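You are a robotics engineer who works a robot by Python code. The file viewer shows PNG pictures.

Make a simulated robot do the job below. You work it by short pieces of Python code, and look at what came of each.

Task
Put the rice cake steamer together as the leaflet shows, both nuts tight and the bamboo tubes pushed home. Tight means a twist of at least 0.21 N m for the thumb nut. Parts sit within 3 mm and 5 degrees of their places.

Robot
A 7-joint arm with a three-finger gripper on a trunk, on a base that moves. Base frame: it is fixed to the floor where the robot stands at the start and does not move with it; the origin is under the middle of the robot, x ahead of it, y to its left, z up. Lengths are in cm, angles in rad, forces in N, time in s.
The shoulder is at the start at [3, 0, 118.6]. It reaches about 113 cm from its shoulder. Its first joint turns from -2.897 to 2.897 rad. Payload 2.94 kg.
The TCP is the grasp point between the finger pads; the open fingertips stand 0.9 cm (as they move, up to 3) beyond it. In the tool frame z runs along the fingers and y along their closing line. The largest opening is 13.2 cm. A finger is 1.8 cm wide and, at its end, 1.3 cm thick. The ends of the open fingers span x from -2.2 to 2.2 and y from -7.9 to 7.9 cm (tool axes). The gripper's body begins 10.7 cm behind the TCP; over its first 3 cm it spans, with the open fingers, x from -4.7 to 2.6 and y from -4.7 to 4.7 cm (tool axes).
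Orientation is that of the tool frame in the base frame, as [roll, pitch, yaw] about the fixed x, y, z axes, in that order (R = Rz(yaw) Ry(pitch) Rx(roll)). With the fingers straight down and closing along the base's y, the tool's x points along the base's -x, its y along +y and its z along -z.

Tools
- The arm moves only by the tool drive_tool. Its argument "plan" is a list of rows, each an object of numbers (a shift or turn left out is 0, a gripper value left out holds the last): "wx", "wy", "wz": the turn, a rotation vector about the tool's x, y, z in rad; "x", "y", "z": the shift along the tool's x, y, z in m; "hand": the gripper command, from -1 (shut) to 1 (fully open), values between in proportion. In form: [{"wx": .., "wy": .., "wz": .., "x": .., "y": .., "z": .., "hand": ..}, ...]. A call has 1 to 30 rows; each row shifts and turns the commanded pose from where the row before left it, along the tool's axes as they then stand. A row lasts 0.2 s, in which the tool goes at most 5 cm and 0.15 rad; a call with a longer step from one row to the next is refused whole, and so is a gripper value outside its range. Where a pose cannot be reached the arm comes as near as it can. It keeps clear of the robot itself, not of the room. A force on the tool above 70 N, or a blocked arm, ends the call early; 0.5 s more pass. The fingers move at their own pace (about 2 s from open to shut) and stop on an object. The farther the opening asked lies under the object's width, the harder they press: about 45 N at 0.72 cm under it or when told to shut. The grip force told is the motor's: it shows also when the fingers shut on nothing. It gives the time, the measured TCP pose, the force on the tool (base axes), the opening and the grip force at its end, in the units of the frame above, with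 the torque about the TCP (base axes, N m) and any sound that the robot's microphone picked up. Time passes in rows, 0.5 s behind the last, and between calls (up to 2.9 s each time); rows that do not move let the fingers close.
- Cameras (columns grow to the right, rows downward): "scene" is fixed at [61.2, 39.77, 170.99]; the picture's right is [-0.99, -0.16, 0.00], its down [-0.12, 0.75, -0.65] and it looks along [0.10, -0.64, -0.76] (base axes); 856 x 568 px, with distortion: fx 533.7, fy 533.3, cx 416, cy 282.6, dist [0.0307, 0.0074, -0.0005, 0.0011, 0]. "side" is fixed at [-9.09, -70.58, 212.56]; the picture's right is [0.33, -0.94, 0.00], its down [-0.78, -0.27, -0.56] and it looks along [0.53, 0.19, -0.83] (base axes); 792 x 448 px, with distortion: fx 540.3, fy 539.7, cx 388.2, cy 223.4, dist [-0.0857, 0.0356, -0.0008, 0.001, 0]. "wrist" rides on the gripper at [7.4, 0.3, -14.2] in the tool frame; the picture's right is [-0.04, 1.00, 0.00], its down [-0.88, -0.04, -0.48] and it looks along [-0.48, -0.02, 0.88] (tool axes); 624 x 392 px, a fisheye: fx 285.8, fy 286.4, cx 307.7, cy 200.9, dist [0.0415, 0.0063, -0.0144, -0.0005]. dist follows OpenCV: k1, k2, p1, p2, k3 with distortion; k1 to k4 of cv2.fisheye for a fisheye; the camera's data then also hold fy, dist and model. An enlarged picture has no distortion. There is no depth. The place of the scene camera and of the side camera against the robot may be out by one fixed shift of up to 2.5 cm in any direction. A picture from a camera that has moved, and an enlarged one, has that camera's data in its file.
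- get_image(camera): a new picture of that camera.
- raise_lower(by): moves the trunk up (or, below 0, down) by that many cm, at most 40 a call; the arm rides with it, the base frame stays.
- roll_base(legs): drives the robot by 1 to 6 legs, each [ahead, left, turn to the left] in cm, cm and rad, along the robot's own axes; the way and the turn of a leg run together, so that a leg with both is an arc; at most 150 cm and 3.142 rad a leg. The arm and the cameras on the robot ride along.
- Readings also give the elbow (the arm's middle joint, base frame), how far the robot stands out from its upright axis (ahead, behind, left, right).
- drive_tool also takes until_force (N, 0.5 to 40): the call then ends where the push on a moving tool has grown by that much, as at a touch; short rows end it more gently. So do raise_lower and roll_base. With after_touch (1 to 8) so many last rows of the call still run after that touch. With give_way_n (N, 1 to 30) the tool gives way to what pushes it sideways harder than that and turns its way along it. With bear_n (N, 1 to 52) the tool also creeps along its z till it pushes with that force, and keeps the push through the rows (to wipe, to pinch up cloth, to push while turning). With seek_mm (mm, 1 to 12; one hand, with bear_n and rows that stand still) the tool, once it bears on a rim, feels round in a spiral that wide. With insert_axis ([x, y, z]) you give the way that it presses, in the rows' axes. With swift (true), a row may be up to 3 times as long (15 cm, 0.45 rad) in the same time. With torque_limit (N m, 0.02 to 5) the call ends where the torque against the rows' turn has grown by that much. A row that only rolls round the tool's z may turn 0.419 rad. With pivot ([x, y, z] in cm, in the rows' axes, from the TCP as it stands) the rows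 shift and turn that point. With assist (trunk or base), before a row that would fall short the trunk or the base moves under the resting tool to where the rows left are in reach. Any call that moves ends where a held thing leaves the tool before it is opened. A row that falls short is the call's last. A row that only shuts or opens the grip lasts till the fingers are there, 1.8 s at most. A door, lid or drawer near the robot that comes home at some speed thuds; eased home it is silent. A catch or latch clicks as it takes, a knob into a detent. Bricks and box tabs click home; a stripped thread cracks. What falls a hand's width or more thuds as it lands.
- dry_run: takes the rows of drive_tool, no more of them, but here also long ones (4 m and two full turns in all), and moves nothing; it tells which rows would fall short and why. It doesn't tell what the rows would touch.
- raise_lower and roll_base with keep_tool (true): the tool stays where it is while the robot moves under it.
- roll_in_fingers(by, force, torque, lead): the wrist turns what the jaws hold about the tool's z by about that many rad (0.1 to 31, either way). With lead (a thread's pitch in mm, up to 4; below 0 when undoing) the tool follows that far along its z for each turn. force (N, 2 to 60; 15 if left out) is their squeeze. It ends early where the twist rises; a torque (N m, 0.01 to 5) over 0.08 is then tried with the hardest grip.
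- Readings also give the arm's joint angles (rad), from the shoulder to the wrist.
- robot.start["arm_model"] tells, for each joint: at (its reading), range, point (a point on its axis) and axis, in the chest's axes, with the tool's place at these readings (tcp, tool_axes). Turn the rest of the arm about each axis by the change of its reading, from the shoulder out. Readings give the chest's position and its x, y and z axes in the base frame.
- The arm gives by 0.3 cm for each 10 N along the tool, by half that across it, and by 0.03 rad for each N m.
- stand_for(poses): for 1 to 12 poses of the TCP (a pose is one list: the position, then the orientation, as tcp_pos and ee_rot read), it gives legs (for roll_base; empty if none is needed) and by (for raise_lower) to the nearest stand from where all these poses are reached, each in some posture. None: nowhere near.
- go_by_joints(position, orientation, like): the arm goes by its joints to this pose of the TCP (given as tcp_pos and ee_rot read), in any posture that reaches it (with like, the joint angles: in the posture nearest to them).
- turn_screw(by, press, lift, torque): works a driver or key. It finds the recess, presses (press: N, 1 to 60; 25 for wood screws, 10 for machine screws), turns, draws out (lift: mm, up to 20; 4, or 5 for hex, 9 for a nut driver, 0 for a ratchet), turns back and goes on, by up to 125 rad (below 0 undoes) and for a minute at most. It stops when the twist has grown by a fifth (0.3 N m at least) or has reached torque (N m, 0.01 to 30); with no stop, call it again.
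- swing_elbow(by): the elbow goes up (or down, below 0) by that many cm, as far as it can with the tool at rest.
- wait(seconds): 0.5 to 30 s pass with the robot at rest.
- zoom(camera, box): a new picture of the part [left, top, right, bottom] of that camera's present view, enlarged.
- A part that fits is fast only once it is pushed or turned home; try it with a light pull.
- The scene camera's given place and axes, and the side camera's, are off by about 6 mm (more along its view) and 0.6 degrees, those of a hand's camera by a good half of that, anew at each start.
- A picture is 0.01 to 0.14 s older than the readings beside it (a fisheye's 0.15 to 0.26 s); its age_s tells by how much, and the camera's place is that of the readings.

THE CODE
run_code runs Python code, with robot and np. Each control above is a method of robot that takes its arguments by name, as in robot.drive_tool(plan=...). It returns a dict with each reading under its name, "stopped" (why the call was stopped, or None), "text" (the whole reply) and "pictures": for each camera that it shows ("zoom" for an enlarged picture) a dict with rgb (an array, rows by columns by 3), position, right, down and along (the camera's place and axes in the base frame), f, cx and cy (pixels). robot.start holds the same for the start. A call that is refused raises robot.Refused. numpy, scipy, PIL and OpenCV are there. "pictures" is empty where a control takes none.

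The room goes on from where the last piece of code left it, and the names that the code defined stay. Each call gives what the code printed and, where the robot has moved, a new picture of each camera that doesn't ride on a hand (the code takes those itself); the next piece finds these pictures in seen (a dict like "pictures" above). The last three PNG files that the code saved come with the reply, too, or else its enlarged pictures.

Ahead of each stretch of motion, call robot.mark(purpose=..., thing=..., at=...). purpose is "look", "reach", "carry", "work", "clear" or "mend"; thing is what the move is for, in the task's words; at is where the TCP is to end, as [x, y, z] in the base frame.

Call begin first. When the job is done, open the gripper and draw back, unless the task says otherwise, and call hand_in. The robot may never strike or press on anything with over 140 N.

Request:
begin()

```text
The code runs in /workdir/runs/start0.
clock: 0.0
tcp_pos: [33.76, -36.7, 118.43]
ee_rot: [3.138, -0.003, -3.141]
contact_force: [0.7, 0.9, -0.1]
wrist_torque: [-0.02, -0.01, 0.01]
grip_width: 13.19
gripper_force: 0.1
joint angles: [0.876, -0.045, 0.326, 1.78, 0.002, 1.079, -0.876]
elbow: [8.73, -7.26, 161.42]
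trunk travel left (down, up): [-25.0, 29.0]
robot x, y, heading: [0.14, -0.11, -0.002]
stands out: [40.0, 27.0, 27.1, 45.6]
chest position: [0.21, -0.13, 118.54]
chest axes: [[1.0, 0.0, -0.0024], [0.0, 1.0, 0.0013], [0.0024, -0.0013, 1.0]]
at 0 s; pictures: scene, side
```

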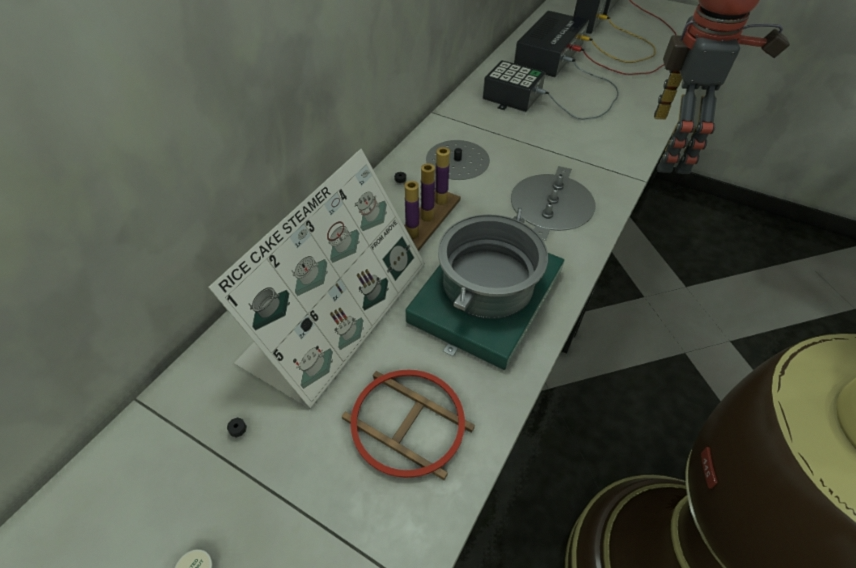

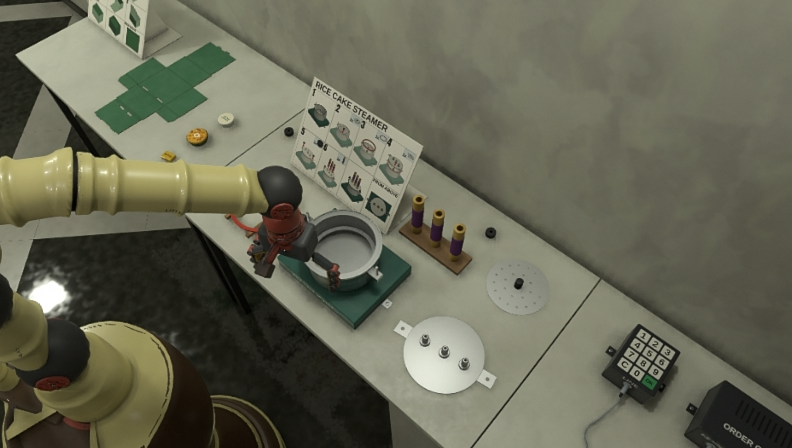

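```python
from PIL import Image
print(robot.start.keys())
print(robot.start['arm_model'])
for k,v in robot.start['pictures'].items():
    print(k, {a:b for a,b in v.items() if a!='rgb'})
z=robot.zoom(camera='scene', box=[200,140,430,410])
z=robot.zoom(camera='side', box=[280,70,430,240])
print(z['text'])
```

```text
dict_keys(['stopped', 'text', 'clock', 'tcp_pos', 'ee_rot', 'contact_force', 'wrist_torque', 'grip_width', 'gripper_force', 'joint angles', 'elbow', 'trunk travel left (down, up)', 'robot x, y, heading', 'stands out', 'chest position', 'chest axes', 'pictures', 'arm_model'])
{'at': [0.8765, -0.04451, 0.3262, 1.78006, 0.00087, 1.07879, -0.87685], 'range': [[-2.86234, 2.86234], [-1.46608, 2.05949], [-0.45379, 1.65806], [0.03491, 2.56563], [-2.86234, 2.86234], [-2.00713, 2.00713], [-3.00197, 3.00197]], 'point': [[2.76, 0.13, -17.69], [2.72, 0.15, 0.11], [2.03, 0.95, 22.45], [8.51, -6.87, 42.8], [17.22, -17.33, 40.27], [33.09, -36.37, 27.1], [33.12, -36.38, 20.1]], 'axis': [[0.0024, -0.0013, -1.0], [0.7685, 0.6398, 0.001], [0.7685, 0.6398, 0.001], [0.7685, 0.6398, 0.001], [0.5654, -0.6783, -0.4692], [0.7688, 0.6395, 0.0018], [0.0037, -0.0016, -1.0]], 'slides': [False, False, False, False, False, False, False], 'tcp': [33.19, -36.42, 0.3], 'tool_axes': [[-1.0, 0.0, -0.0037], [0.0, 1.0, -0.0016], [0.0037, -0.0016, -1.0]]}
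scene {'position': array([ 61.2 ,  39.77, 170.99]), 'right': array([-0.9875, -0.1576,  0.    ]), 'down': array([-0.1201,  0.7522, -0.6479]), 'along': array([ 0.1021, -0.6398, -0.7617]), 'f': 533.7, 'cx': 416.0, 'cy': 282.6, 'fy': 533.3, 'dist': array([ 0.0307,  0.0074, -0.0005,  0.0011,  0.    ]), 'model': 'radial', 'age_s': 0.052}
wrist {'position': array([ 26.43, -36.45, 132.66]), 'right': array([0.0438, 0.9991, 0.0022]), 'down': array([ 0.8787, -0.0395,  0.4757]), 'along': array([ 0.4753, -0.0188, -0.8796]), 'f': 285.8, 'cx': 307.7, 'cy': 200.9, 'fy': 286.4, 'dist': array([ 0.0415,  0.0063, -0.0144, -0.0005]), 'model': 'fisheye', 'age_s': 0.226}
side {'position': array([ -9.09, -70.58, 212.56]), 'right': array([ 0.3303, -0.9439,  0.    ]), 'down': array([-0.781 , -0.2733, -0.5616]), 'along': array([ 0.5301,  0.1855, -0.8274]), 'f': 540.3, 'cx': 388.2, 'cy': 223.4, 'fy': 539.7, 'dist': array([-0.0857,  0.0356, -0.0008,  0.001 ,  0.    ]), 'model': 'radial', 'age_s': 0.024}
2.60 times; it has an f, cx and cy of its own
at 0 s; pictures: 002_zoom.png, 003_zoom.png
```

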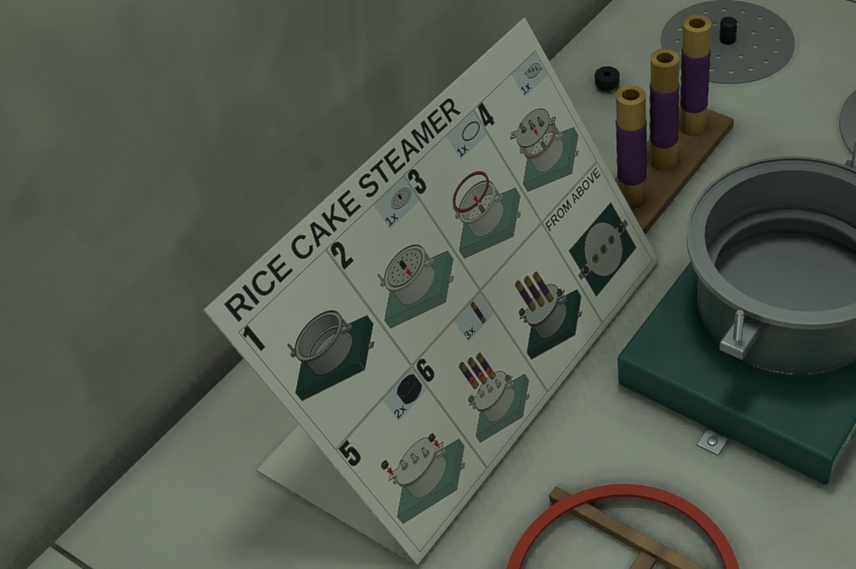

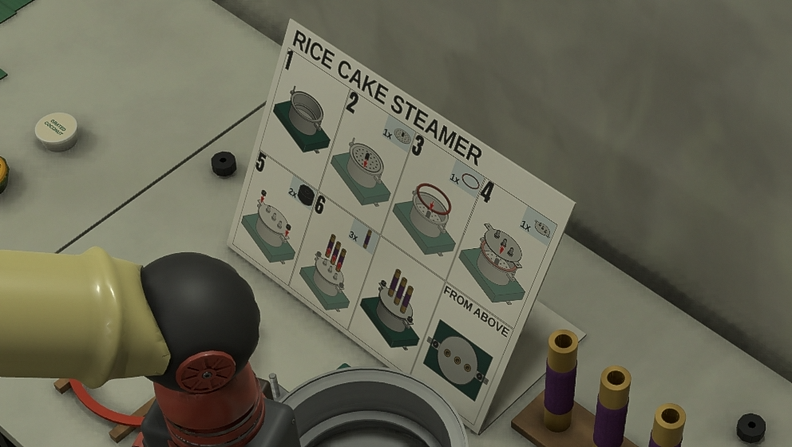

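```python
z=robot.zoom(camera='scene', box=[225,225,345,345])
z=robot.zoom(camera='scene', box=[300,160,420,280])
z=robot.zoom(camera='scene', box=[265,285,385,405])
```

```text
at 0 s; pictures: 004_zoom.png, 005_zoom.png, 006_zoom.png
```

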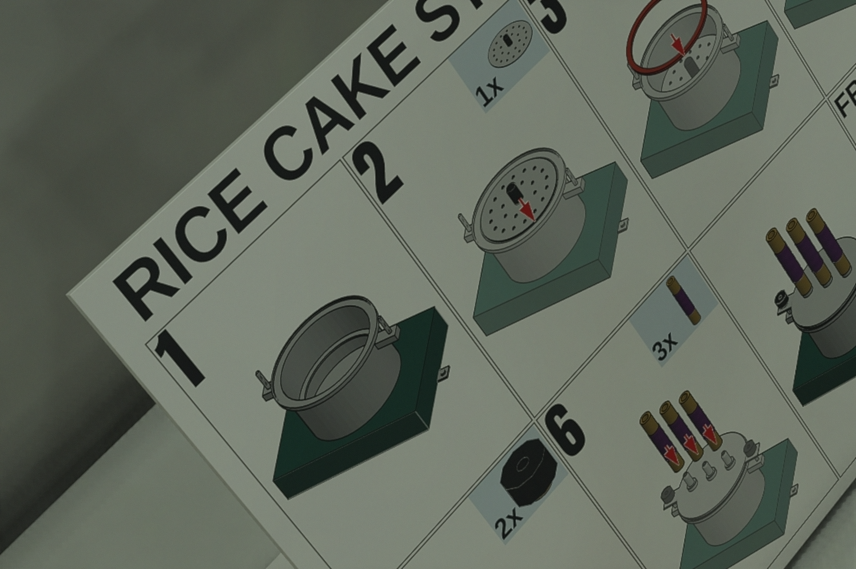

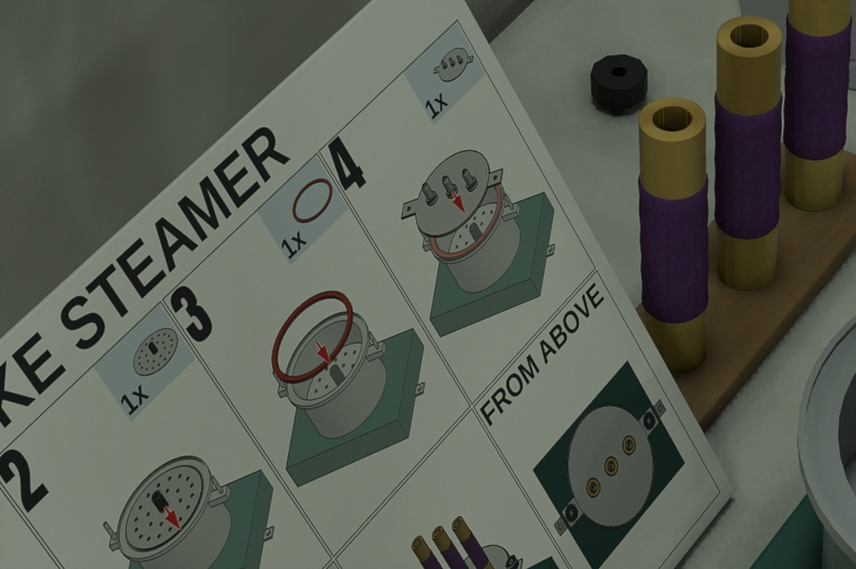

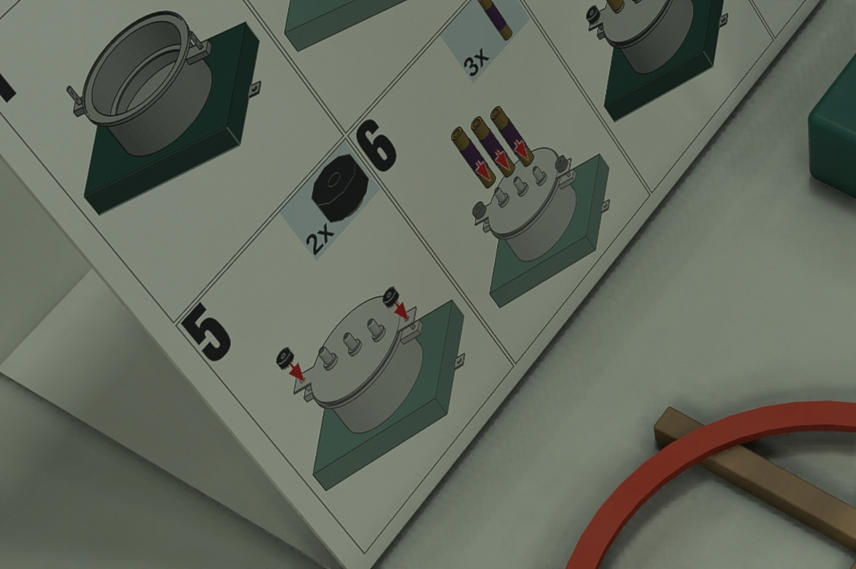

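```python
z=robot.zoom(camera='scene', box=[330,215,430,315])
z=robot.zoom(camera='side', box=[290,90,410,165])
z=robot.zoom(camera='side', box=[290,140,420,230])
```

```text
at 0 s; pictures: 007_zoom.png, 008_zoom.png, 009_zoom.png
```

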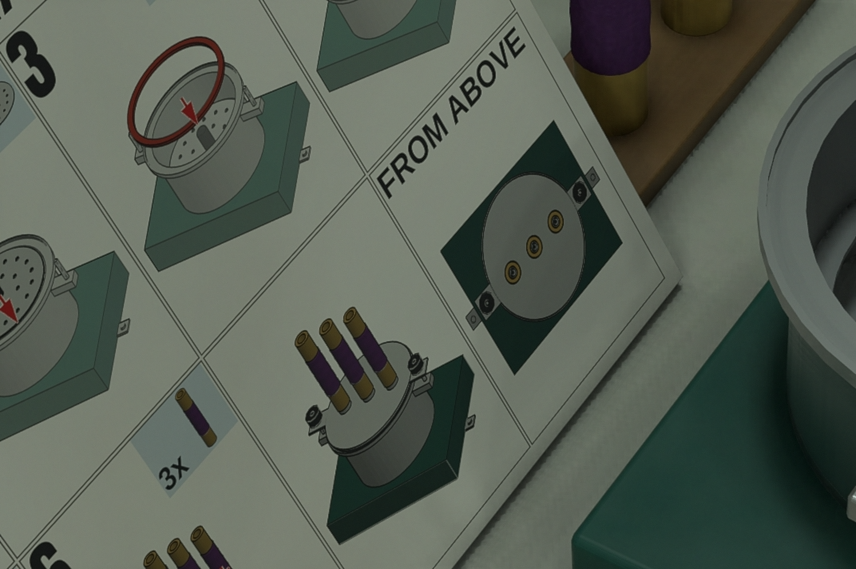

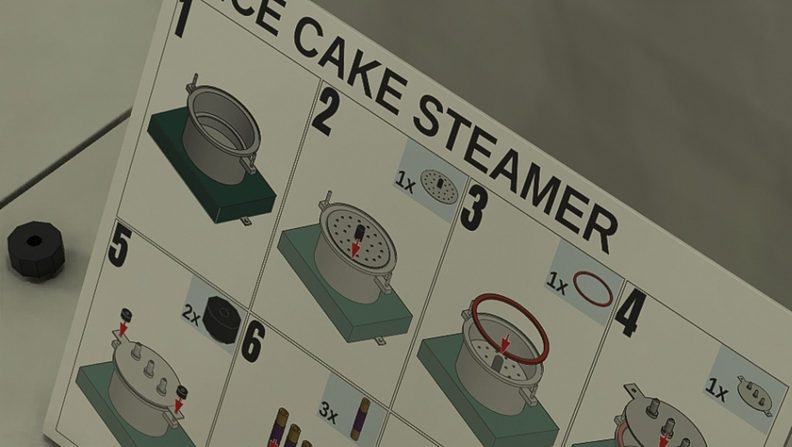

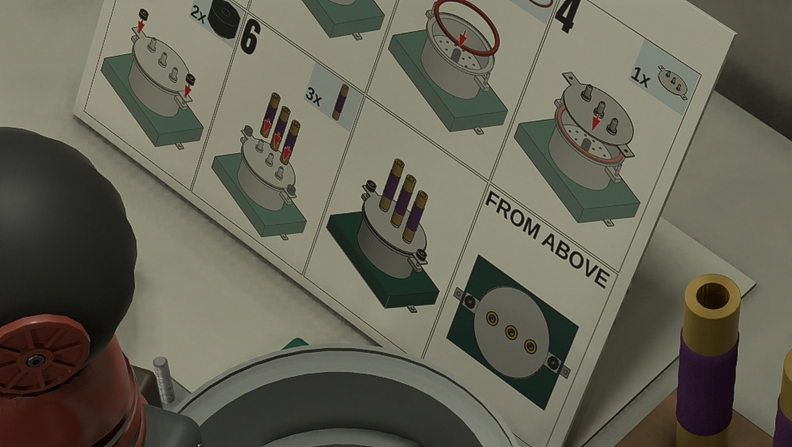

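```python
Z={}
def zm(name,cam,box):
    r=robot.zoom(camera=cam, box=box); Z[name]=r['pictures']['zoom']; return Z[name]
p=zm('s_pot','scene',[420,195,570,325]); print({a:b for a,b in p.items() if a!='rgb'})
zm('s_ring','scene',[330,360,490,490])
zm('s_lid','scene',[495,155,615,245])
```

```text
{'position': array([ 61.2 ,  39.77, 170.99]), 'right': array([-0.9875, -0.1576,  0.    ]), 'down': array([-0.1201,  0.7522, -0.6479]), 'along': array([ 0.1021, -0.6398, -0.7617]), 'f': 2335.1, 'cx': 83.6, 'cy': 382.9, 'age_s': 0.052}
at 0 s; pictures: 010_zoom.png, 011_zoom.png, 012_zoom.png
```

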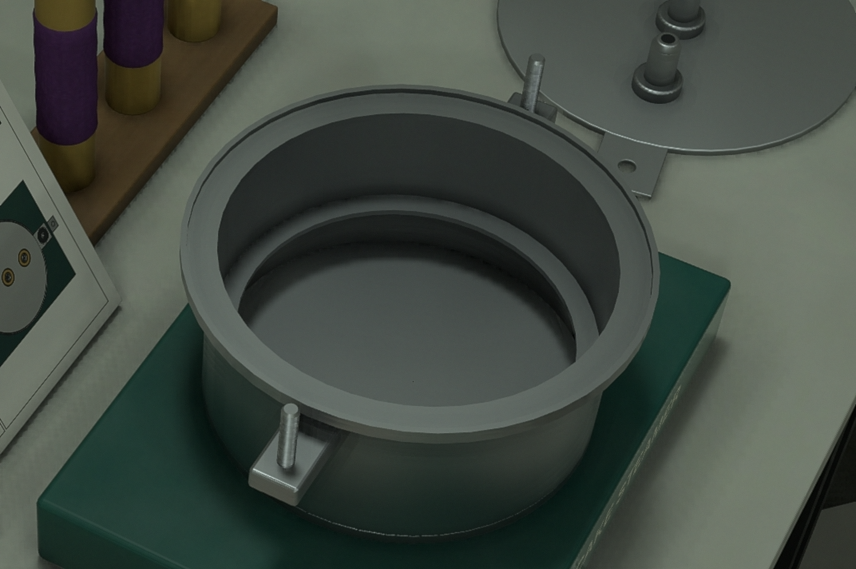

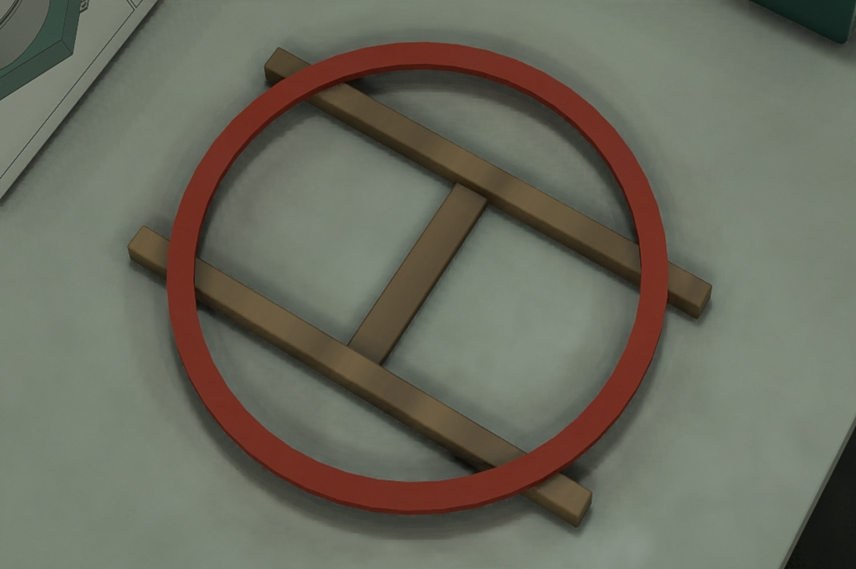

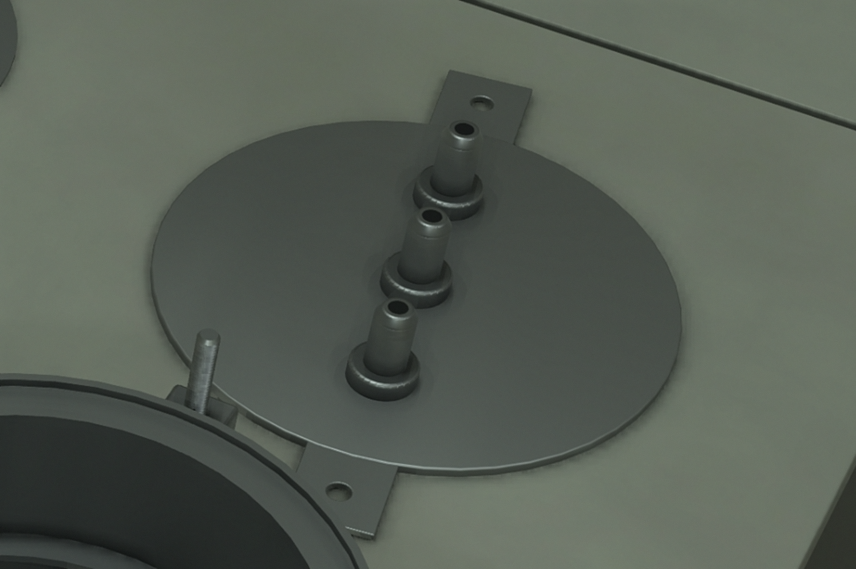

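```python
zm('d_pot','side',[280,195,420,315])
zm('d_lid','side',[380,305,510,405])
zm('d_tubes','side',[390,185,560,325])
```

```text
at 0 s; pictures: 013_zoom.png, 014_zoom.png, 015_zoom.png
```

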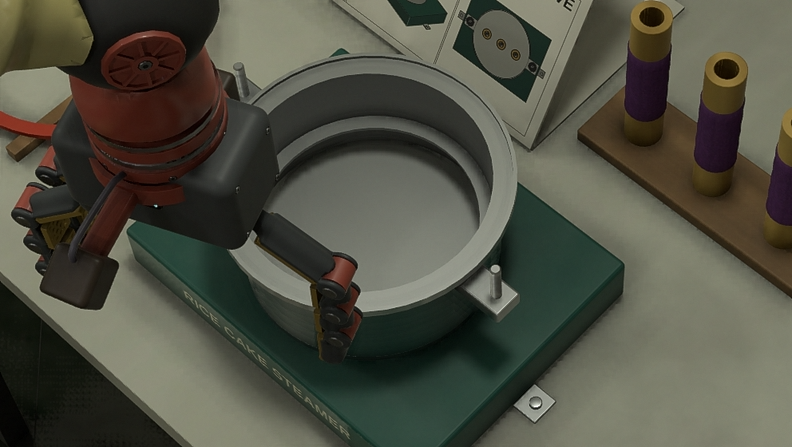

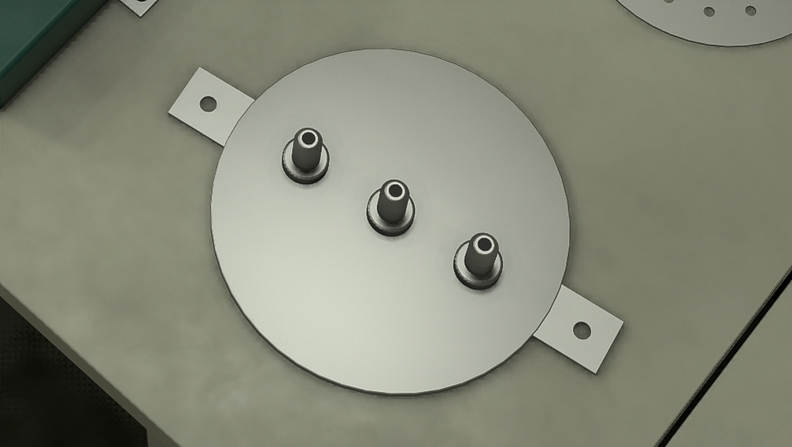

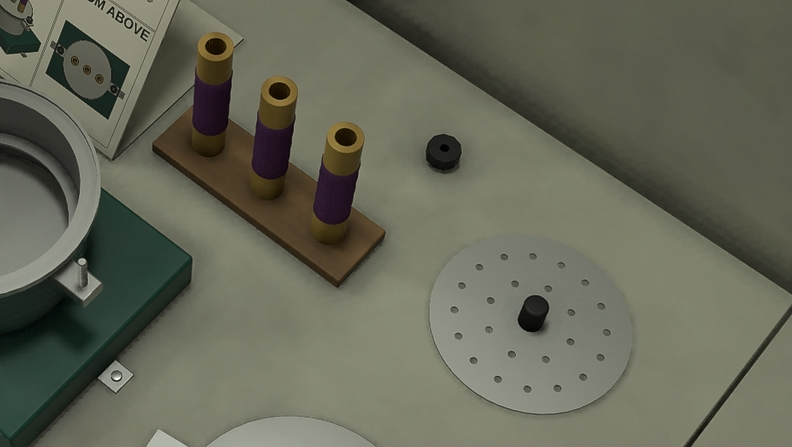

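```python
import cv2
w=robot.get_image(camera='wrist')['pictures']['wrist']
Image.fromarray(w['rgb']).resize((1248,784),Image.LANCZOS).save('w0.png')
p=zm('s_tubes','scene',[375,130,505,250]); Image.fromarray(p['rgb']).save('a.png')
p=zm('s_nut','scene',[190,395,290,461]); Image.fromarray(p['rgb']).save('b.png')
```

```text
at 0 s; pictures: w0.png, a.png, b.png
```

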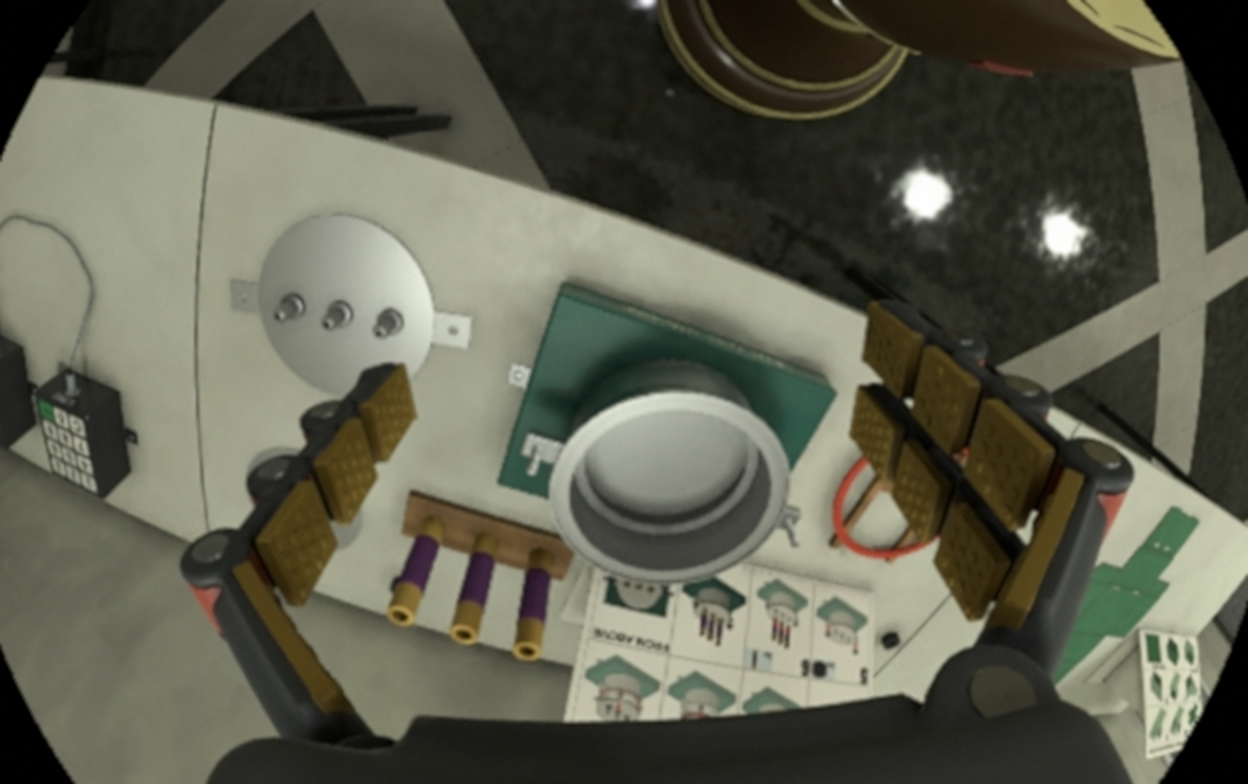

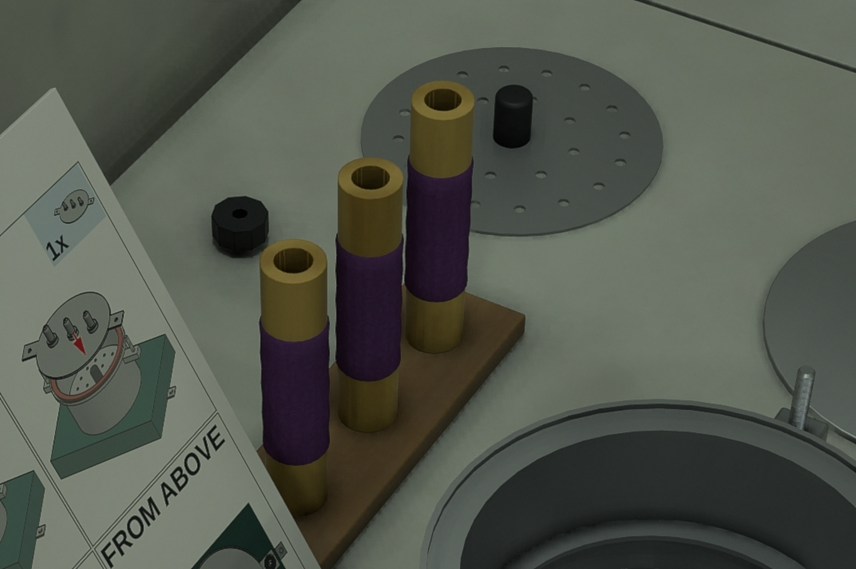

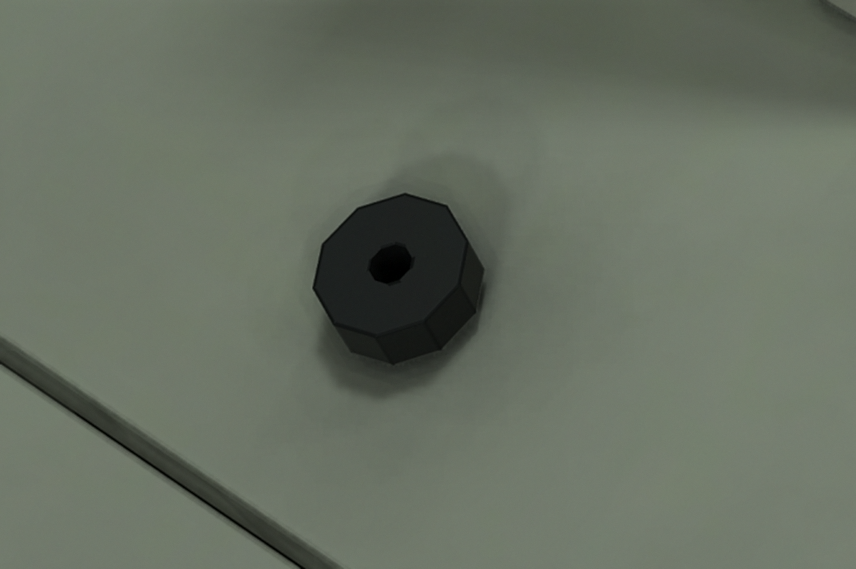

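```python
p=zm('w_lid','wrist',[105,95,245,205]); print({a:b for a,b in p.items() if a!='rgb'})
p=zm('w_pot','wrist',[240,130,430,300]); print({a:b for a,b in p.items() if a!='rgb'})
p=zm('w_tubes','wrist',[170,230,310,340]); print({a:b for a,b in p.items() if a!='rgb'})
```

```text
{'position': array([ 26.43, -36.45, 132.66]), 'right': array([0.0438, 0.9991, 0.0022]), 'down': array([ 0.8787, -0.0395,  0.4757]), 'along': array([ 0.4753, -0.0188, -0.8796]), 'f': 950.8, 'cx': 835.3, 'cy': 521.5, 'age_s': 0.226}
{'position': array([ 26.43, -36.45, 132.66]), 'right': array([0.0438, 0.9991, 0.0022]), 'down': array([ 0.8787, -0.0395,  0.4757]), 'along': array([ 0.4753, -0.0188, -0.8796]), 'f': 867.0, 'cx': 216.3, 'cy': 262.8, 'age_s': 0.226}
{'position': array([ 26.43, -36.45, 132.66]), 'right': array([0.0438, 0.9991, 0.0022]), 'down': array([ 0.8787, -0.0395,  0.4757]), 'along': array([ 0.4753, -0.0188, -0.8796]), 'f': 1098.0, 'cx': 614.5, 'cy': -53.9, 'age_s': 0.226}
at 0 s; pictures: 019_zoom.png, 020_zoom.png, 021_zoom.png
```

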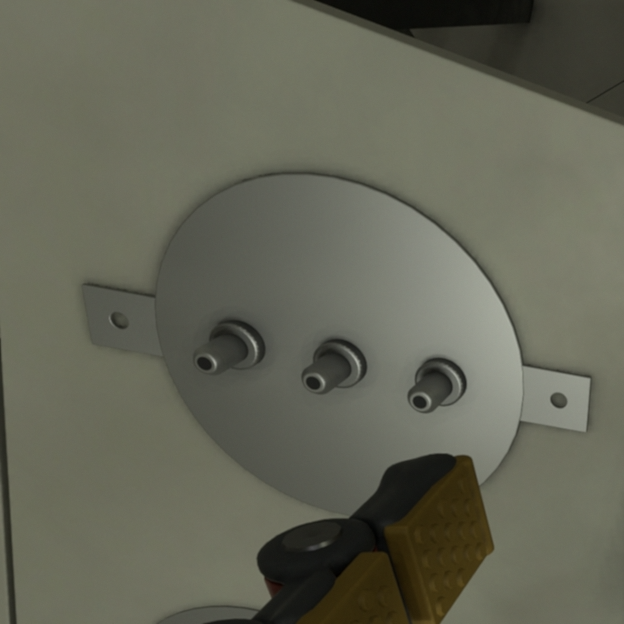

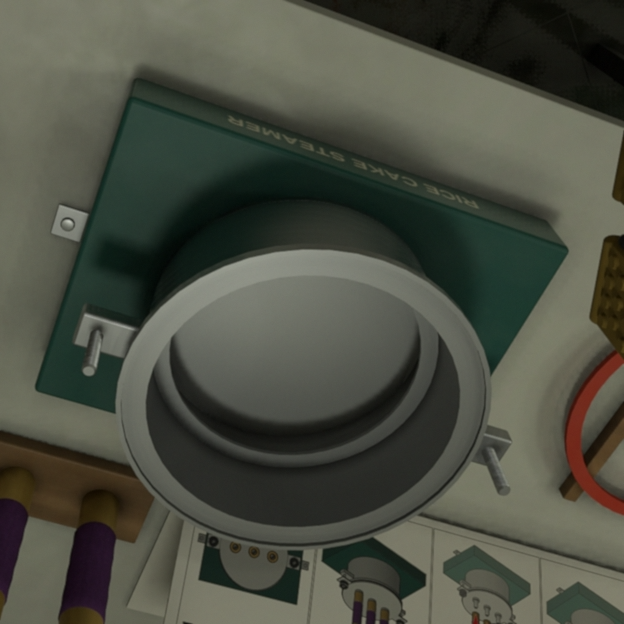

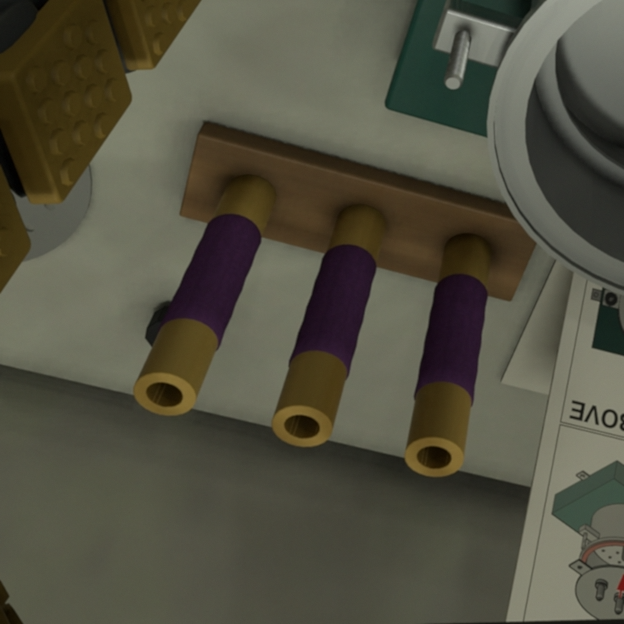

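```python
from scipy.spatial.transform import Rotation as Rot
from scipy.optimize import least_squares
np.set_printoptions(precision=3,suppress=True,linewidth=160)
def camR(p):
    M=np.array([p['right'],p['down'],p['along']]).T
    U,S,Vt=np.linalg.svd(M); return U@Vt
def ray(p,uv):
    d=np.array([(uv[0]-p['cx'])/p['f'],(uv[1]-p['cy'])/p['f'],1.0]); d=camR(p)@d
    return np.array(p['position'],float), d/np.linalg.norm(d)
def tri(rs):
    A=np.zeros((3,3));b=np.zeros(3)
    for o,d in rs:
        M=np.eye(3)-np.outer(d,d);A+=M;b+=M@o
    X=np.linalg.solve(A,b)
    return X,[np.linalg.norm(np.cross(X-o,d)) for o,d in rs]
obs={
'holeF':[('s_lid',(482,103)),('d_lid',(582,330)),('w_lid',(119.5,320))],
'holeN':[('s_lid',(339,491)),('d_lid',(208,104)),('w_lid',(559,400))],
'nozF':[('s_lid',(464,129)),('d_lid',(484,243)),('w_lid',(204,363))],
'nozM':[('s_lid',(432,216)),('d_lid',(395,190)),('w_lid',(312.5,382))],
'nozN':[('s_lid',(398,308)),('d_lid',(308,138)),('w_lid',(419,401))],
'earF1':[('s_lid',(450,71)),('d_lid',(624,322)),('w_lid',(92,343))],
'earF2':[('s_lid',(532,89)),('d_lid',(597,373)),('w_lid',(83,285))],
'studF':[('s_pot',(537,58)),('d_pot',(495,268)),('w_pot',(88,370))],
'studN':[('s_pot',(290,409)),('d_pot',(239,66)),('w_pot',(505,490))],
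'tubeN':[('s_tubes',(293,260)),('d_tubes',(215,46)),('w_tubes',(435,457))],
'tubeM':[('s_tubes',(370,177)),('d_tubes',(279,91)),('w_tubes',(302,426))],
'tubeF':[('s_tubes',(443,99)),('d_tubes',(345,136)),('w_tubes',(165,394))],
'nutF':[('s_tubes',(240,213)),('d_tubes',(444,148))],
'knob':[('s_tubes',(513,95)),('d_tubes',(535,305))],
'boltF':[('d_pot',(535,402)),('w_pot',(68,224))],
'rackc':[('s_tubes',(525,316)),('d_tubes',(339,282)),('w_tubes',(200,134))],
}
for k,v in obs.items():
    X,e=tri([ray(Z[n],uv) for n,uv in v]); 
    X2,e2=tri([ray(Z[n],uv) for n,uv in v[:2]])
    print(k,X,np.array(e),X2,np.array(e2))
```

```text
holeF [ 40.159 -79.413  80.097] [1.555 0.748 1.715] [ 39.878 -80.072  81.029] [0.733 0.733]
holeN [ 45.87  -54.835  80.662] [1.129 0.907 1.506] [ 45.745 -55.793  80.792] [0.57 0.57]
nozF [ 41.75  -72.754  83.858] [1.445 0.738 1.627] [ 41.5   -73.476  84.633] [0.679 0.679]
nozM [ 43.051 -67.099  83.96 ] [1.355 0.779 1.59 ] [ 42.834 -67.908  84.558] [0.644 0.644]
nozN [ 44.357 -61.443  84.074] [1.248 0.813 1.528] [ 44.183 -62.312  84.483] [0.607 0.607]
earF1 [ 41.453 -81.609  79.962] [1.547 0.731 1.676] [ 41.162 -82.216  80.914] [0.742 0.742]
earF2 [ 38.073 -80.772  80.018] [1.574 0.746 1.76 ] [ 37.769 -81.419  81.013] [0.711 0.711]
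studF [ 52.661 -45.396  96.01 ] [1.012 0.713 1.28 ] [ 52.677 -46.229  96.132] [0.488 0.488]
studN [ 61.98  -22.528  95.979] [0.728 0.554 0.981] [ 62.232 -23.121  95.773] [0.336 0.336]
tubeN [ 76.07  -48.969  96.051] [1.106 0.677 1.332] [ 76.072 -49.755  96.332] [0.54 0.54]
tubeM [ 73.502 -55.457  95.971] [1.197 0.69  1.373] [ 73.417 -56.228  96.363] [0.602 0.602]
tubeF [ 70.929 -61.892  95.962] [1.269 0.653 1.435] [ 70.763 -62.62   96.511] [0.604 0.604]
nutF [ 82.489 -70.527  81.937] [0.658 0.658] [ 82.489 -70.527  81.937] [0.658 0.658]
knob [ 68.469 -81.619  83.377] [0.788 0.788] [ 68.469 -81.619  83.377] [0.788 0.788]
boltF [ 53.555 -48.441  75.128] [0.207 0.207] [ 53.555 -48.441  75.128] [0.207 0.207]
rackc [ 66.181 -64.214  81.023] [1.244 0.841 1.555] [ 66.035 -65.094  81.383] [0.619 0.619]
at 0 s; pictures: none, as the robot has not moved
```

```python
S0=robot.start
def Rrpy(e): return Rot.from_euler('xyz',e).as_matrix()
CAM={}  # name -> (kind, tcp pose)
for n in Z: CAM[n]=({'s':'scene','d':'side','w':'wrist'}[n[0]], (np.array(S0['tcp_pos']),Rrpy(S0['ee_rot'])))
cal={'shift':np.zeros(3),'scene':np.zeros(6),'side':np.zeros(6),'wrist':np.zeros(6)}
def campose(n,c=None):
    c=c or cal; p=Z[n]; kind=CAM[n][0]; R=camR(p); o=np.array(p['position'],float)
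    d=c[kind]
    o=o+R@d[:3]+(c['shift'] if kind!='wrist' else 0)
    return o, R@Rot.from_rotvec(d[3:]).as_matrix()
def proj(n,X,c=None):
    o,R=campose(n,c); p=Z[n]; q=(np.atleast_2d(X)-o)@R
    r=np.stack([p['f']*q[:,0]/q[:,2]+p['cx'],p['f']*q[:,1]/q[:,2]+p['cy']],1)
    return r[0] if np.ndim(X)==1 else r
def cray(n,uv,c=None):
    o,R=campose(n,c); p=Z[n]; d=R@np.array([(uv[0]-p['cx'])/p['f'],(uv[1]-p['cy'])/p['f'],1.0]); return o,d/np.linalg.norm(d)
def onz(n,uv,z):
    o,d=cray(n,uv); return o+d*(z-o[2])/d[2]
def unpack(x):
    return {'shift':x[:3],'scene':x[3:9],'side':x[9:15],'wrist':x[15:21]}
def BA(obs,levels=[],extra=None,verbose=True,sig=1.0):
    keys=list(obs); X0=[tri([cray(n,uv) for n,uv in obs[k]])[0] for k in keys]
    x0=np.concatenate([cal['shift'],cal['scene'],cal['side'],cal['wrist']]+X0)
    def res(x):
        c=unpack(x); P=dict(zip(keys,x[21:].reshape(-1,3))); r=[]
        for k in keys:
            for n,uv in obs[k]: r+=list((proj(n,P[k],c)-uv)/sig)
        for L in levels:
            zs=np.array([P[k][2] for k in L]); r+=list((zs-zs.mean())/0.02)
        if extra: r+=list(extra(P,c))
        r+=list(c['shift']/1.3)
        for k,s in (('scene',1),('side',1),('wrist',0.55)):
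            r+=list(c[k]/(s*np.array([.35,.35,.6,.006,.006,.006])))
        return np.array(r)
    s=least_squares(res,x0,loss='soft_l1',f_scale=2.0); c=unpack(s.x); P=dict(zip(keys,s.x[21:].reshape(-1,3)))
    C=np.linalg.inv(s.jac.T@s.jac); sd=np.sqrt(np.diag(C))
    if verbose:
        for k in c: print(k,c[k])
        for i,k in enumerate(keys): print(k,P[k],sd[21+3*i:24+3*i],[np.round(proj(n,P[k],c)-uv,1).tolist() for n,uv in obs[k]])
    return c,P
del obs['boltF']
levels=[['holeF','holeN','earF1','earF2'],['nozF','nozM','nozN'],['studF','studN'],['tubeN','tubeM','tubeF']]
cal,P=BA(obs,levels)
```

```text
shift [ 0.157  0.671 -1.376]
scene [-0.006  0.078 -0.044 -0.007  0.001  0.009]
side [ 0.026  0.021  0.135  0.006 -0.005 -0.003]
wrist [-0.014  0.01  -0.073  0.002 -0.004 -0.002]
holeF [ 40.275 -78.324  79.254] [0.312 0.369 0.467] [[-0.0, 0.6], [0.3, 0.2], [-0.2, 0.2]]
holeN [ 46.176 -54.011  79.254] [0.307 0.273 0.466] [[-0.2, 0.6], [0.1, -0.3], [-0.8, -0.4]]
nozF [ 41.881 -71.757  82.919] [0.305 0.329 0.441] [[0.0, 0.1], [0.4, 0.4], [0.5, 0.2]]
nozM [ 43.222 -66.169  82.916] [0.303 0.306 0.44 ] [[0.2, -0.1], [0.2, 0.1], [0.3, 0.2]]
nozN [ 44.578 -60.562  82.913] [0.302 0.286 0.44 ] [[0.3, -0.4], [0.1, -0.1], [0.5, 0.1]]
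earF1 [ 41.543 -80.433  79.245] [0.317 0.381 0.468] [[0.5, -0.8], [-0.1, -0.3], [0.5, 0.1]]
earF2 [ 38.178 -79.622  79.248] [0.309 0.375 0.467] [[-0.5, 0.1], [-0.9, -0.2], [-1.1, -0.3]]
studF [ 53.02  -44.539  94.717] [0.304 0.243 0.385] [[-0.3, -0.2], [0.2, 0.3], [0.3, -0.3]]
studN [ 62.524 -21.402  94.713] [0.335 0.261 0.386] [[0.1, -0.0], [-0.6, -0.1], [-0.4, 0.3]]
tubeN [ 76.228 -48.034  95.197] [0.4   0.271 0.404] [[-0.1, 0.0], [0.1, 0.3], [0.1, 0.1]]
tubeM [ 73.586 -54.491  95.194] [0.39  0.281 0.404] [[0.3, -0.2], [0.2, -0.2], [0.3, 0.2]]
tubeF [ 70.94  -60.899  95.199] [0.382 0.296 0.404] [[-0.2, 0.2], [0.2, 0.8], [0.1, 0.2]]
nutF [ 82.61  -68.637  80.852] [0.466 0.369 0.512] [[-0.1, -0.1], [-0.2, 0.2]]
knob [ 68.708 -79.759  82.053] [0.407 0.399 0.49 ] [[0.4, 0.3], [0.4, -0.7]]
rackc [ 66.327 -63.205  80.158] [0.383 0.321 0.478] [[-0.4, -0.2], [-0.7, -0.5], [-0.4, -0.7]]
at 0 s; pictures: none, as the robot has not moved
```

```python
def zm(name,cam,box):
    r=robot.zoom(camera=cam, box=box); Z[name]=r['pictures']['zoom']; CAM[name]=(cam,(np.array(LAST['tcp_pos']),Rrpy(LAST['ee_rot']))); return Z[name]
LAST=S0
def show(name,fn=None,gain=1.0,scale=1,pts=None,curves=None,crop=None):
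    im=np.clip(Z[name]['rgb'].astype(float)*gain,0,255).astype(np.uint8)
    if scale!=1: im=cv2.resize(im,None,fx=scale,fy=scale,interpolation=cv2.INTER_CUBIC)
    im=np.ascontiguousarray(im)
    cols=[(0,255,0),(255,255,0),(0,255,255),(255,0,255),(255,128,0),(255,255,255)]
    for i,C in enumerate(curves or []):
        q=(proj(name,np.array(C))+0.5)*scale-0.5
        for a in q: cv2.circle(im,(int(a[0]*16),int(a[1]*16)),12,cols[i%6],-1,cv2.LINE_AA,4)
    for X in (pts if pts is not None else []):
        a=(proj(name,np.array(X,float))+0.5)*scale-0.5; cv2.drawMarker(im,(int(round(a[0])),int(round(a[1]))),(255,0,0),cv2.MARKER_CROSS,12,1)
    if crop: im=im[crop[1]*scale:crop[3]*scale,crop[0]*scale:crop[2]*scale]
    Image.fromarray(im).save((fn or name)+'.png')
def circ(c,r,n=60): 
    t=np.linspace(0,2*np.pi,n,endpoint=False); return np.stack([c[0]+r*np.cos(t),c[1]+r*np.sin(t),c[2]+0*t],1)
zm('s_rimF','scene',[470,200,560,260]); show('s_rimF',gain=1.8)
zm('s_rimN','scene',[432,260,522,320]); show('s_rimN',gain=1.8)
zm('s_ringtop','scene',[360,360,450,420]); show('s_ringtop',gain=1.8)
```

```text
at 0 s; pictures: s_rimF.png, s_rimN.png, s_ringtop.png
```

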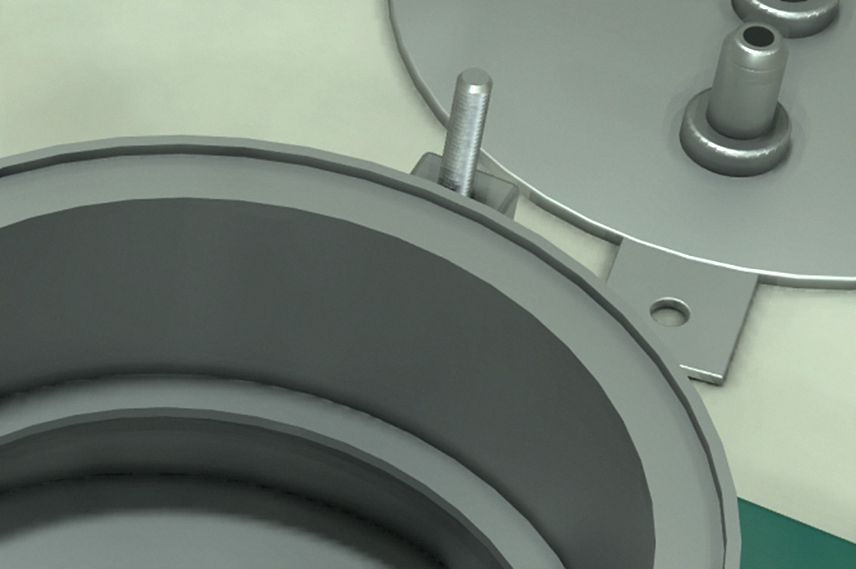

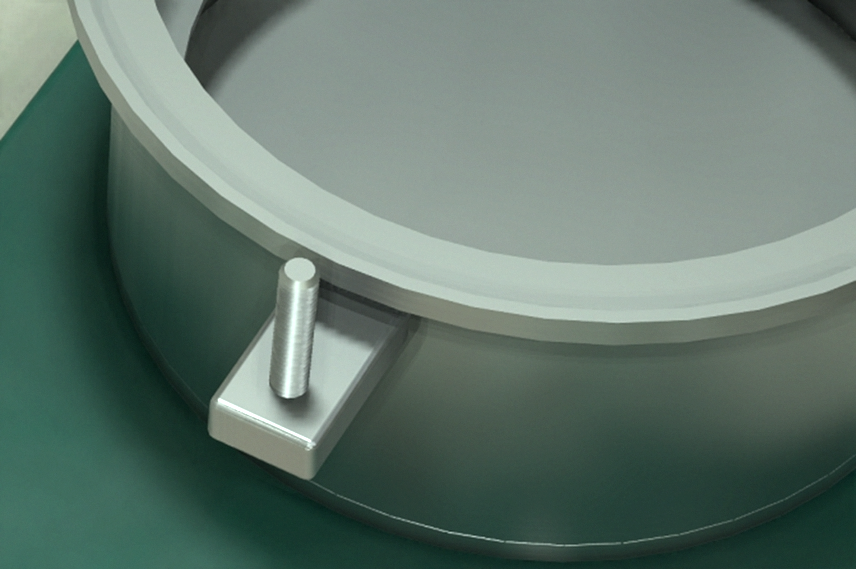

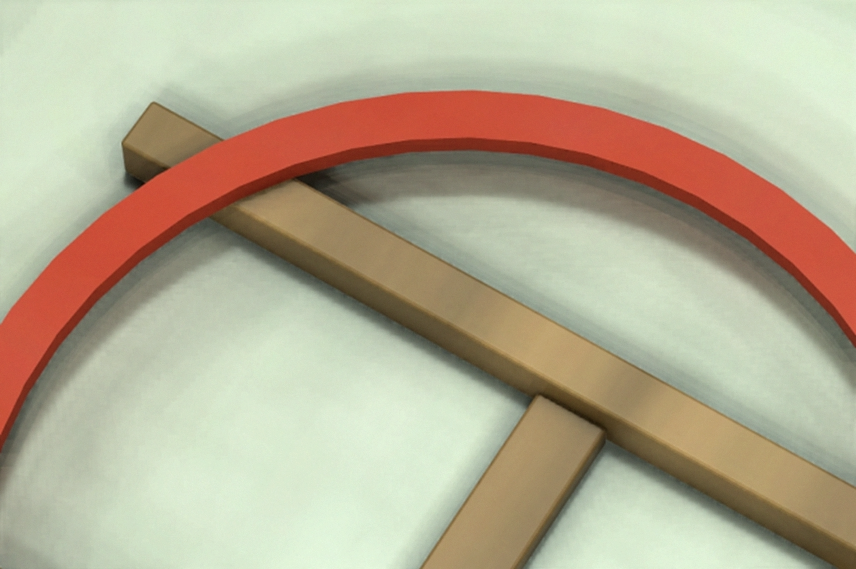

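```python
from scipy.ndimage import map_coordinates, gaussian_filter
def circ_res(n,uvs,c,r,cc=None):
    # pixel distance of uvs to the projected level circle
    C=proj(n,circ(c,r,720),cc); out=[]
    T=np.roll(C,-1,0)-np.roll(C,1,0); N=np.stack([T[:,1],-T[:,0]],1); N/=np.linalg.norm(N,axis=1)[:,None]
    for uv in uvs:
        i=np.argmin(((C-uv)**2).sum(1)); out.append((np.array(uv)-C[i])@N[i])
    return np.array(out)
def fitcirc(data,x0,fix={}):
    free=[i for i in range(4) if i not in fix]
    def full(y):
        x=np.array(x0,float); x[free]=y
        for i,v in fix.items(): x[i]=v
        return x
    f=lambda y: np.concatenate([circ_res(n,u,full(y)[:3],full(y)[3]) for n,u in data])
    s=least_squares(f,np.array(x0,float)[free],loss='soft_l1',diff_step=None,x_scale=1.0)
    return full(s.x), np.sqrt(np.mean(f(s.x)**2))
def edges(n,c,r,w=4,nn=120,ang=None,chan=None,thr=2.0,sign=0):
    im=Z[n]['rgb'].astype(float); g=im.mean(2) if chan is None else im@np.array(chan,float); g=gaussian_filter(g,0.8)
    t=np.linspace(0,2*np.pi,nn,endpoint=False) if ang is None else np.radians(ang)
    pt=lambda rr: proj(n,np.stack([c[0]+rr*np.cos(t),c[1]+rr*np.sin(t),c[2]+0*t],1))
    C=pt(r); t=t+1e-3; T=pt(r)-C; t=t-1e-3
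    N=np.stack([T[:,1],-T[:,0]],1); N/=np.linalg.norm(N,axis=1)[:,None]
    N*=np.sign(((pt(r*1.01)-C)*N).sum(1))[:,None]
    s=np.arange(-w,w+.01,.25); out=[]
    for a,b in zip(C,N):
        if not(w+1<a[0]<g.shape[1]-w-2 and w+1<a[1]<g.shape[0]-w-2): continue
        v=map_coordinates(g,[a[1]+s*b[1],a[0]+s*b[0]],order=3,prefilter=False); d=np.gradient(v,.25)
        d=np.abs(d) if sign==0 else d*sign
        i=np.argmax(d)
        if d[i]>thr and 0<i<len(s)-1: out.append(a+s[i]*b)
    return np.array(out)
inner=[('s_pot',[(218,245),(400,114),(620,265),(430,407),(300,375),(560,360),(290,140),(560,170)]),
('w_pot',[(147,405),(305,274),(459,400),(305,528),(200,312),(410,310)]),
('d_pot',[(370,75),(493,175),(390,292),(440,88),(300,90)])]
x,e=fitcirc(inner,[57.7,-33,92,8.7]); print('inner',x,e)
for it in range(2):
    data=[(n,edges(n,x[:3],x[3],w=4,sign=1)) for n in ['s_pot','w_pot','d_pot','s_rimF','s_rimN']]
    x,e=fitcirc(data,x); print(x,e,[len(d[1]) for d in data])
POTIN=x
print((P['studF']+P['studN'])/2, np.linalg.norm(P['studF']-P['studN']), np.linalg.norm(P['holeF']-P['holeN']))
c=x[:2]
# other circles seen in s_rimF, from one point each at the top and at the right
for nm,u in [('lip inner bottom',[(190,154),(718,530),(500,216),(600,288)]),('lip inner top',[(190,144),(727,530),(600,277)]),('lip outer top',[(190,136),(739,530),(600,266)]),('ledge outer',[(160,378),(560,560),(400,432)]),('ledge inner',[(160,408),(510,565),(400,467)])]:
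    print(nm,fitcirc([('s_rimF',u)],[c[0],c[1],90,9],fix={0:c[0],1:c[1]}))
show('s_pot',gain=1.6,curves=[circ(x[:3],x[3])])
```

```text
inner [ 57.883 -32.951  92.718   8.982] 2.965855654611869
[ 57.782 -32.968  92.798   9.009] 0.7665645672142982 [117, 119, 95, 9, 21]
[ 57.765 -32.965  92.811   9.014] 0.6262721284578243 [119, 119, 94, 43, 36]
[ 57.772 -32.97   94.715] 25.012866057556796 25.019411083578024
lip inner bottom (array([ 57.765, -32.965,  93.503,  10.195]), np.float64(8.519673214131931))
lip inner top (array([ 57.765, -32.965,  93.097,  10.458]), np.float64(6.464450377613558))
lip outer top (array([ 57.765, -32.965,  93.117,  10.698]), np.float64(5.960722593932461))
ledge outer (array([ 57.765, -32.965,  86.915,   9.293]), np.float64(0.6036191153046299))
ledge inner (array([ 57.765, -32.965,  87.304,  -7.97 ]), np.float64(1.4447580973920708))
at 0 s; pictures: s_pot.png
```

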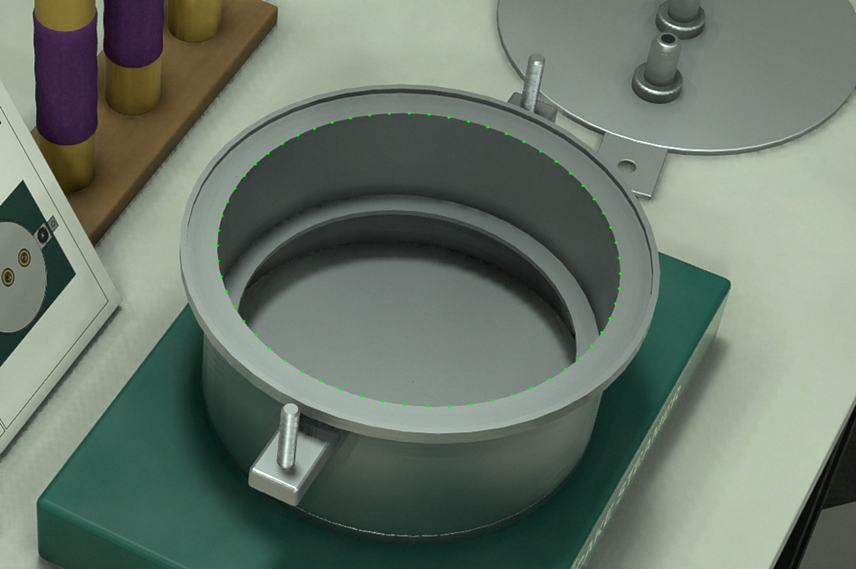

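```python
PC=POTIN[:2].copy()
def refine(names,x,w=3,sign=0,fix={},ang=None,chan=None,its=2,thr=2):
    for it in range(its):
        data=[(n,edges(n,x[:3],x[3],w=w,sign=sign,ang=ang,chan=chan,thr=thr)) for n in names]; data=[d for d in data if len(d[1])]
        x,e=fitcirc(data,x,fix)
    return x,round(e,2),[len(d[1]) for d in data]
f={0:PC[0],1:PC[1]}
A=np.arange(170,340,2)
print('lip in top',refine(['s_rimF','s_pot'],[*PC,93.1,10.45],sign=1,fix=f,ang=A,w=4))
print('lip in bot',refine(['s_rimF','s_pot'],[*PC,92.81,10.45],sign=-1,fix={**f,2:92.81},ang=A,w=4))
print('lip out top',refine(['s_rimF','s_pot','d_pot','w_pot'],[*PC,93.1,10.7],fix=f,w=3))
print('ledge out',refine(['s_rimF','s_pot','d_pot'],[*PC,87.3,9.0],fix={**f,3:9.0},w=5,sign=-1,ang=np.arange(230,380,2)))
print('ledge in',refine(['s_rimF','s_pot','d_pot','w_pot'],[*PC,87.3,8.0],fix=f,w=4,sign=1,ang=np.arange(230,380,2)))
print('plate',refine(['s_tubes','d_tubes'],[68.7,-79.8,79.15,7.5],w=12,its=1,chan=[0,-1,1],thr=.3))
for n,u in (('d_tubes',[(429,313),(633,333),(556,414),(510,235)]),('s_tubes',[(362,140),(663,146),(512,47),(520,236)])):
    print(fitcirc([(n,u)],[68.7,-79.8,79.15,7.5],fix={2:79.15}))
print('lid',refine(['s_lid','d_lid','w_lid'],[43.2,-66.17,79.25,10.5],w=10,its=3))
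zm('w_ring','wrist',[400,210,490,300]); show('w_ring',gain=1.5)
zm('d_ring','side',[205,190,295,250]); show('d_ring',gain=1.5)
zm('d_nutN','side',[255,110,325,155]); show('d_nutN',gain=1.5)
```

```text
lip in top (array([ 57.765, -32.965,  93.087,  10.421]), np.float64(0.28), [61, 85])
lip in bot (array([ 57.765, -32.965,  92.81 ,  10.41 ]), np.float64(0.35), [60, 83])
lip out top (array([ 57.765, -32.965,  93.106,  10.706]), np.float64(0.66), [35, 111, 65, 88])
ledge out (array([ 57.765, -32.965,  87.337,   9.   ]), np.float64(2.03), [28, 48, 38])
ledge in (array([ 57.765, -32.965,  87.372,   7.908]), np.float64(0.37), [38, 66, 51, 63])
plate (array([ 68.625, -79.373,  79.298,   7.279]), np.float64(7.69), [85, 74])
(array([ 68.635, -79.93 ,  79.15 ,   8.761]), np.float64(0.053929253149065715))
(array([ 68.612, -79.697,  79.15 ,   8.702]), np.float64(0.9981135853988754))
lid (array([ 43.239, -66.169,  79.299,  10.436]), np.float64(1.59), [116, 120, 111])
at 0 s; pictures: w_ring.png, d_ring.png, d_nutN.png
```

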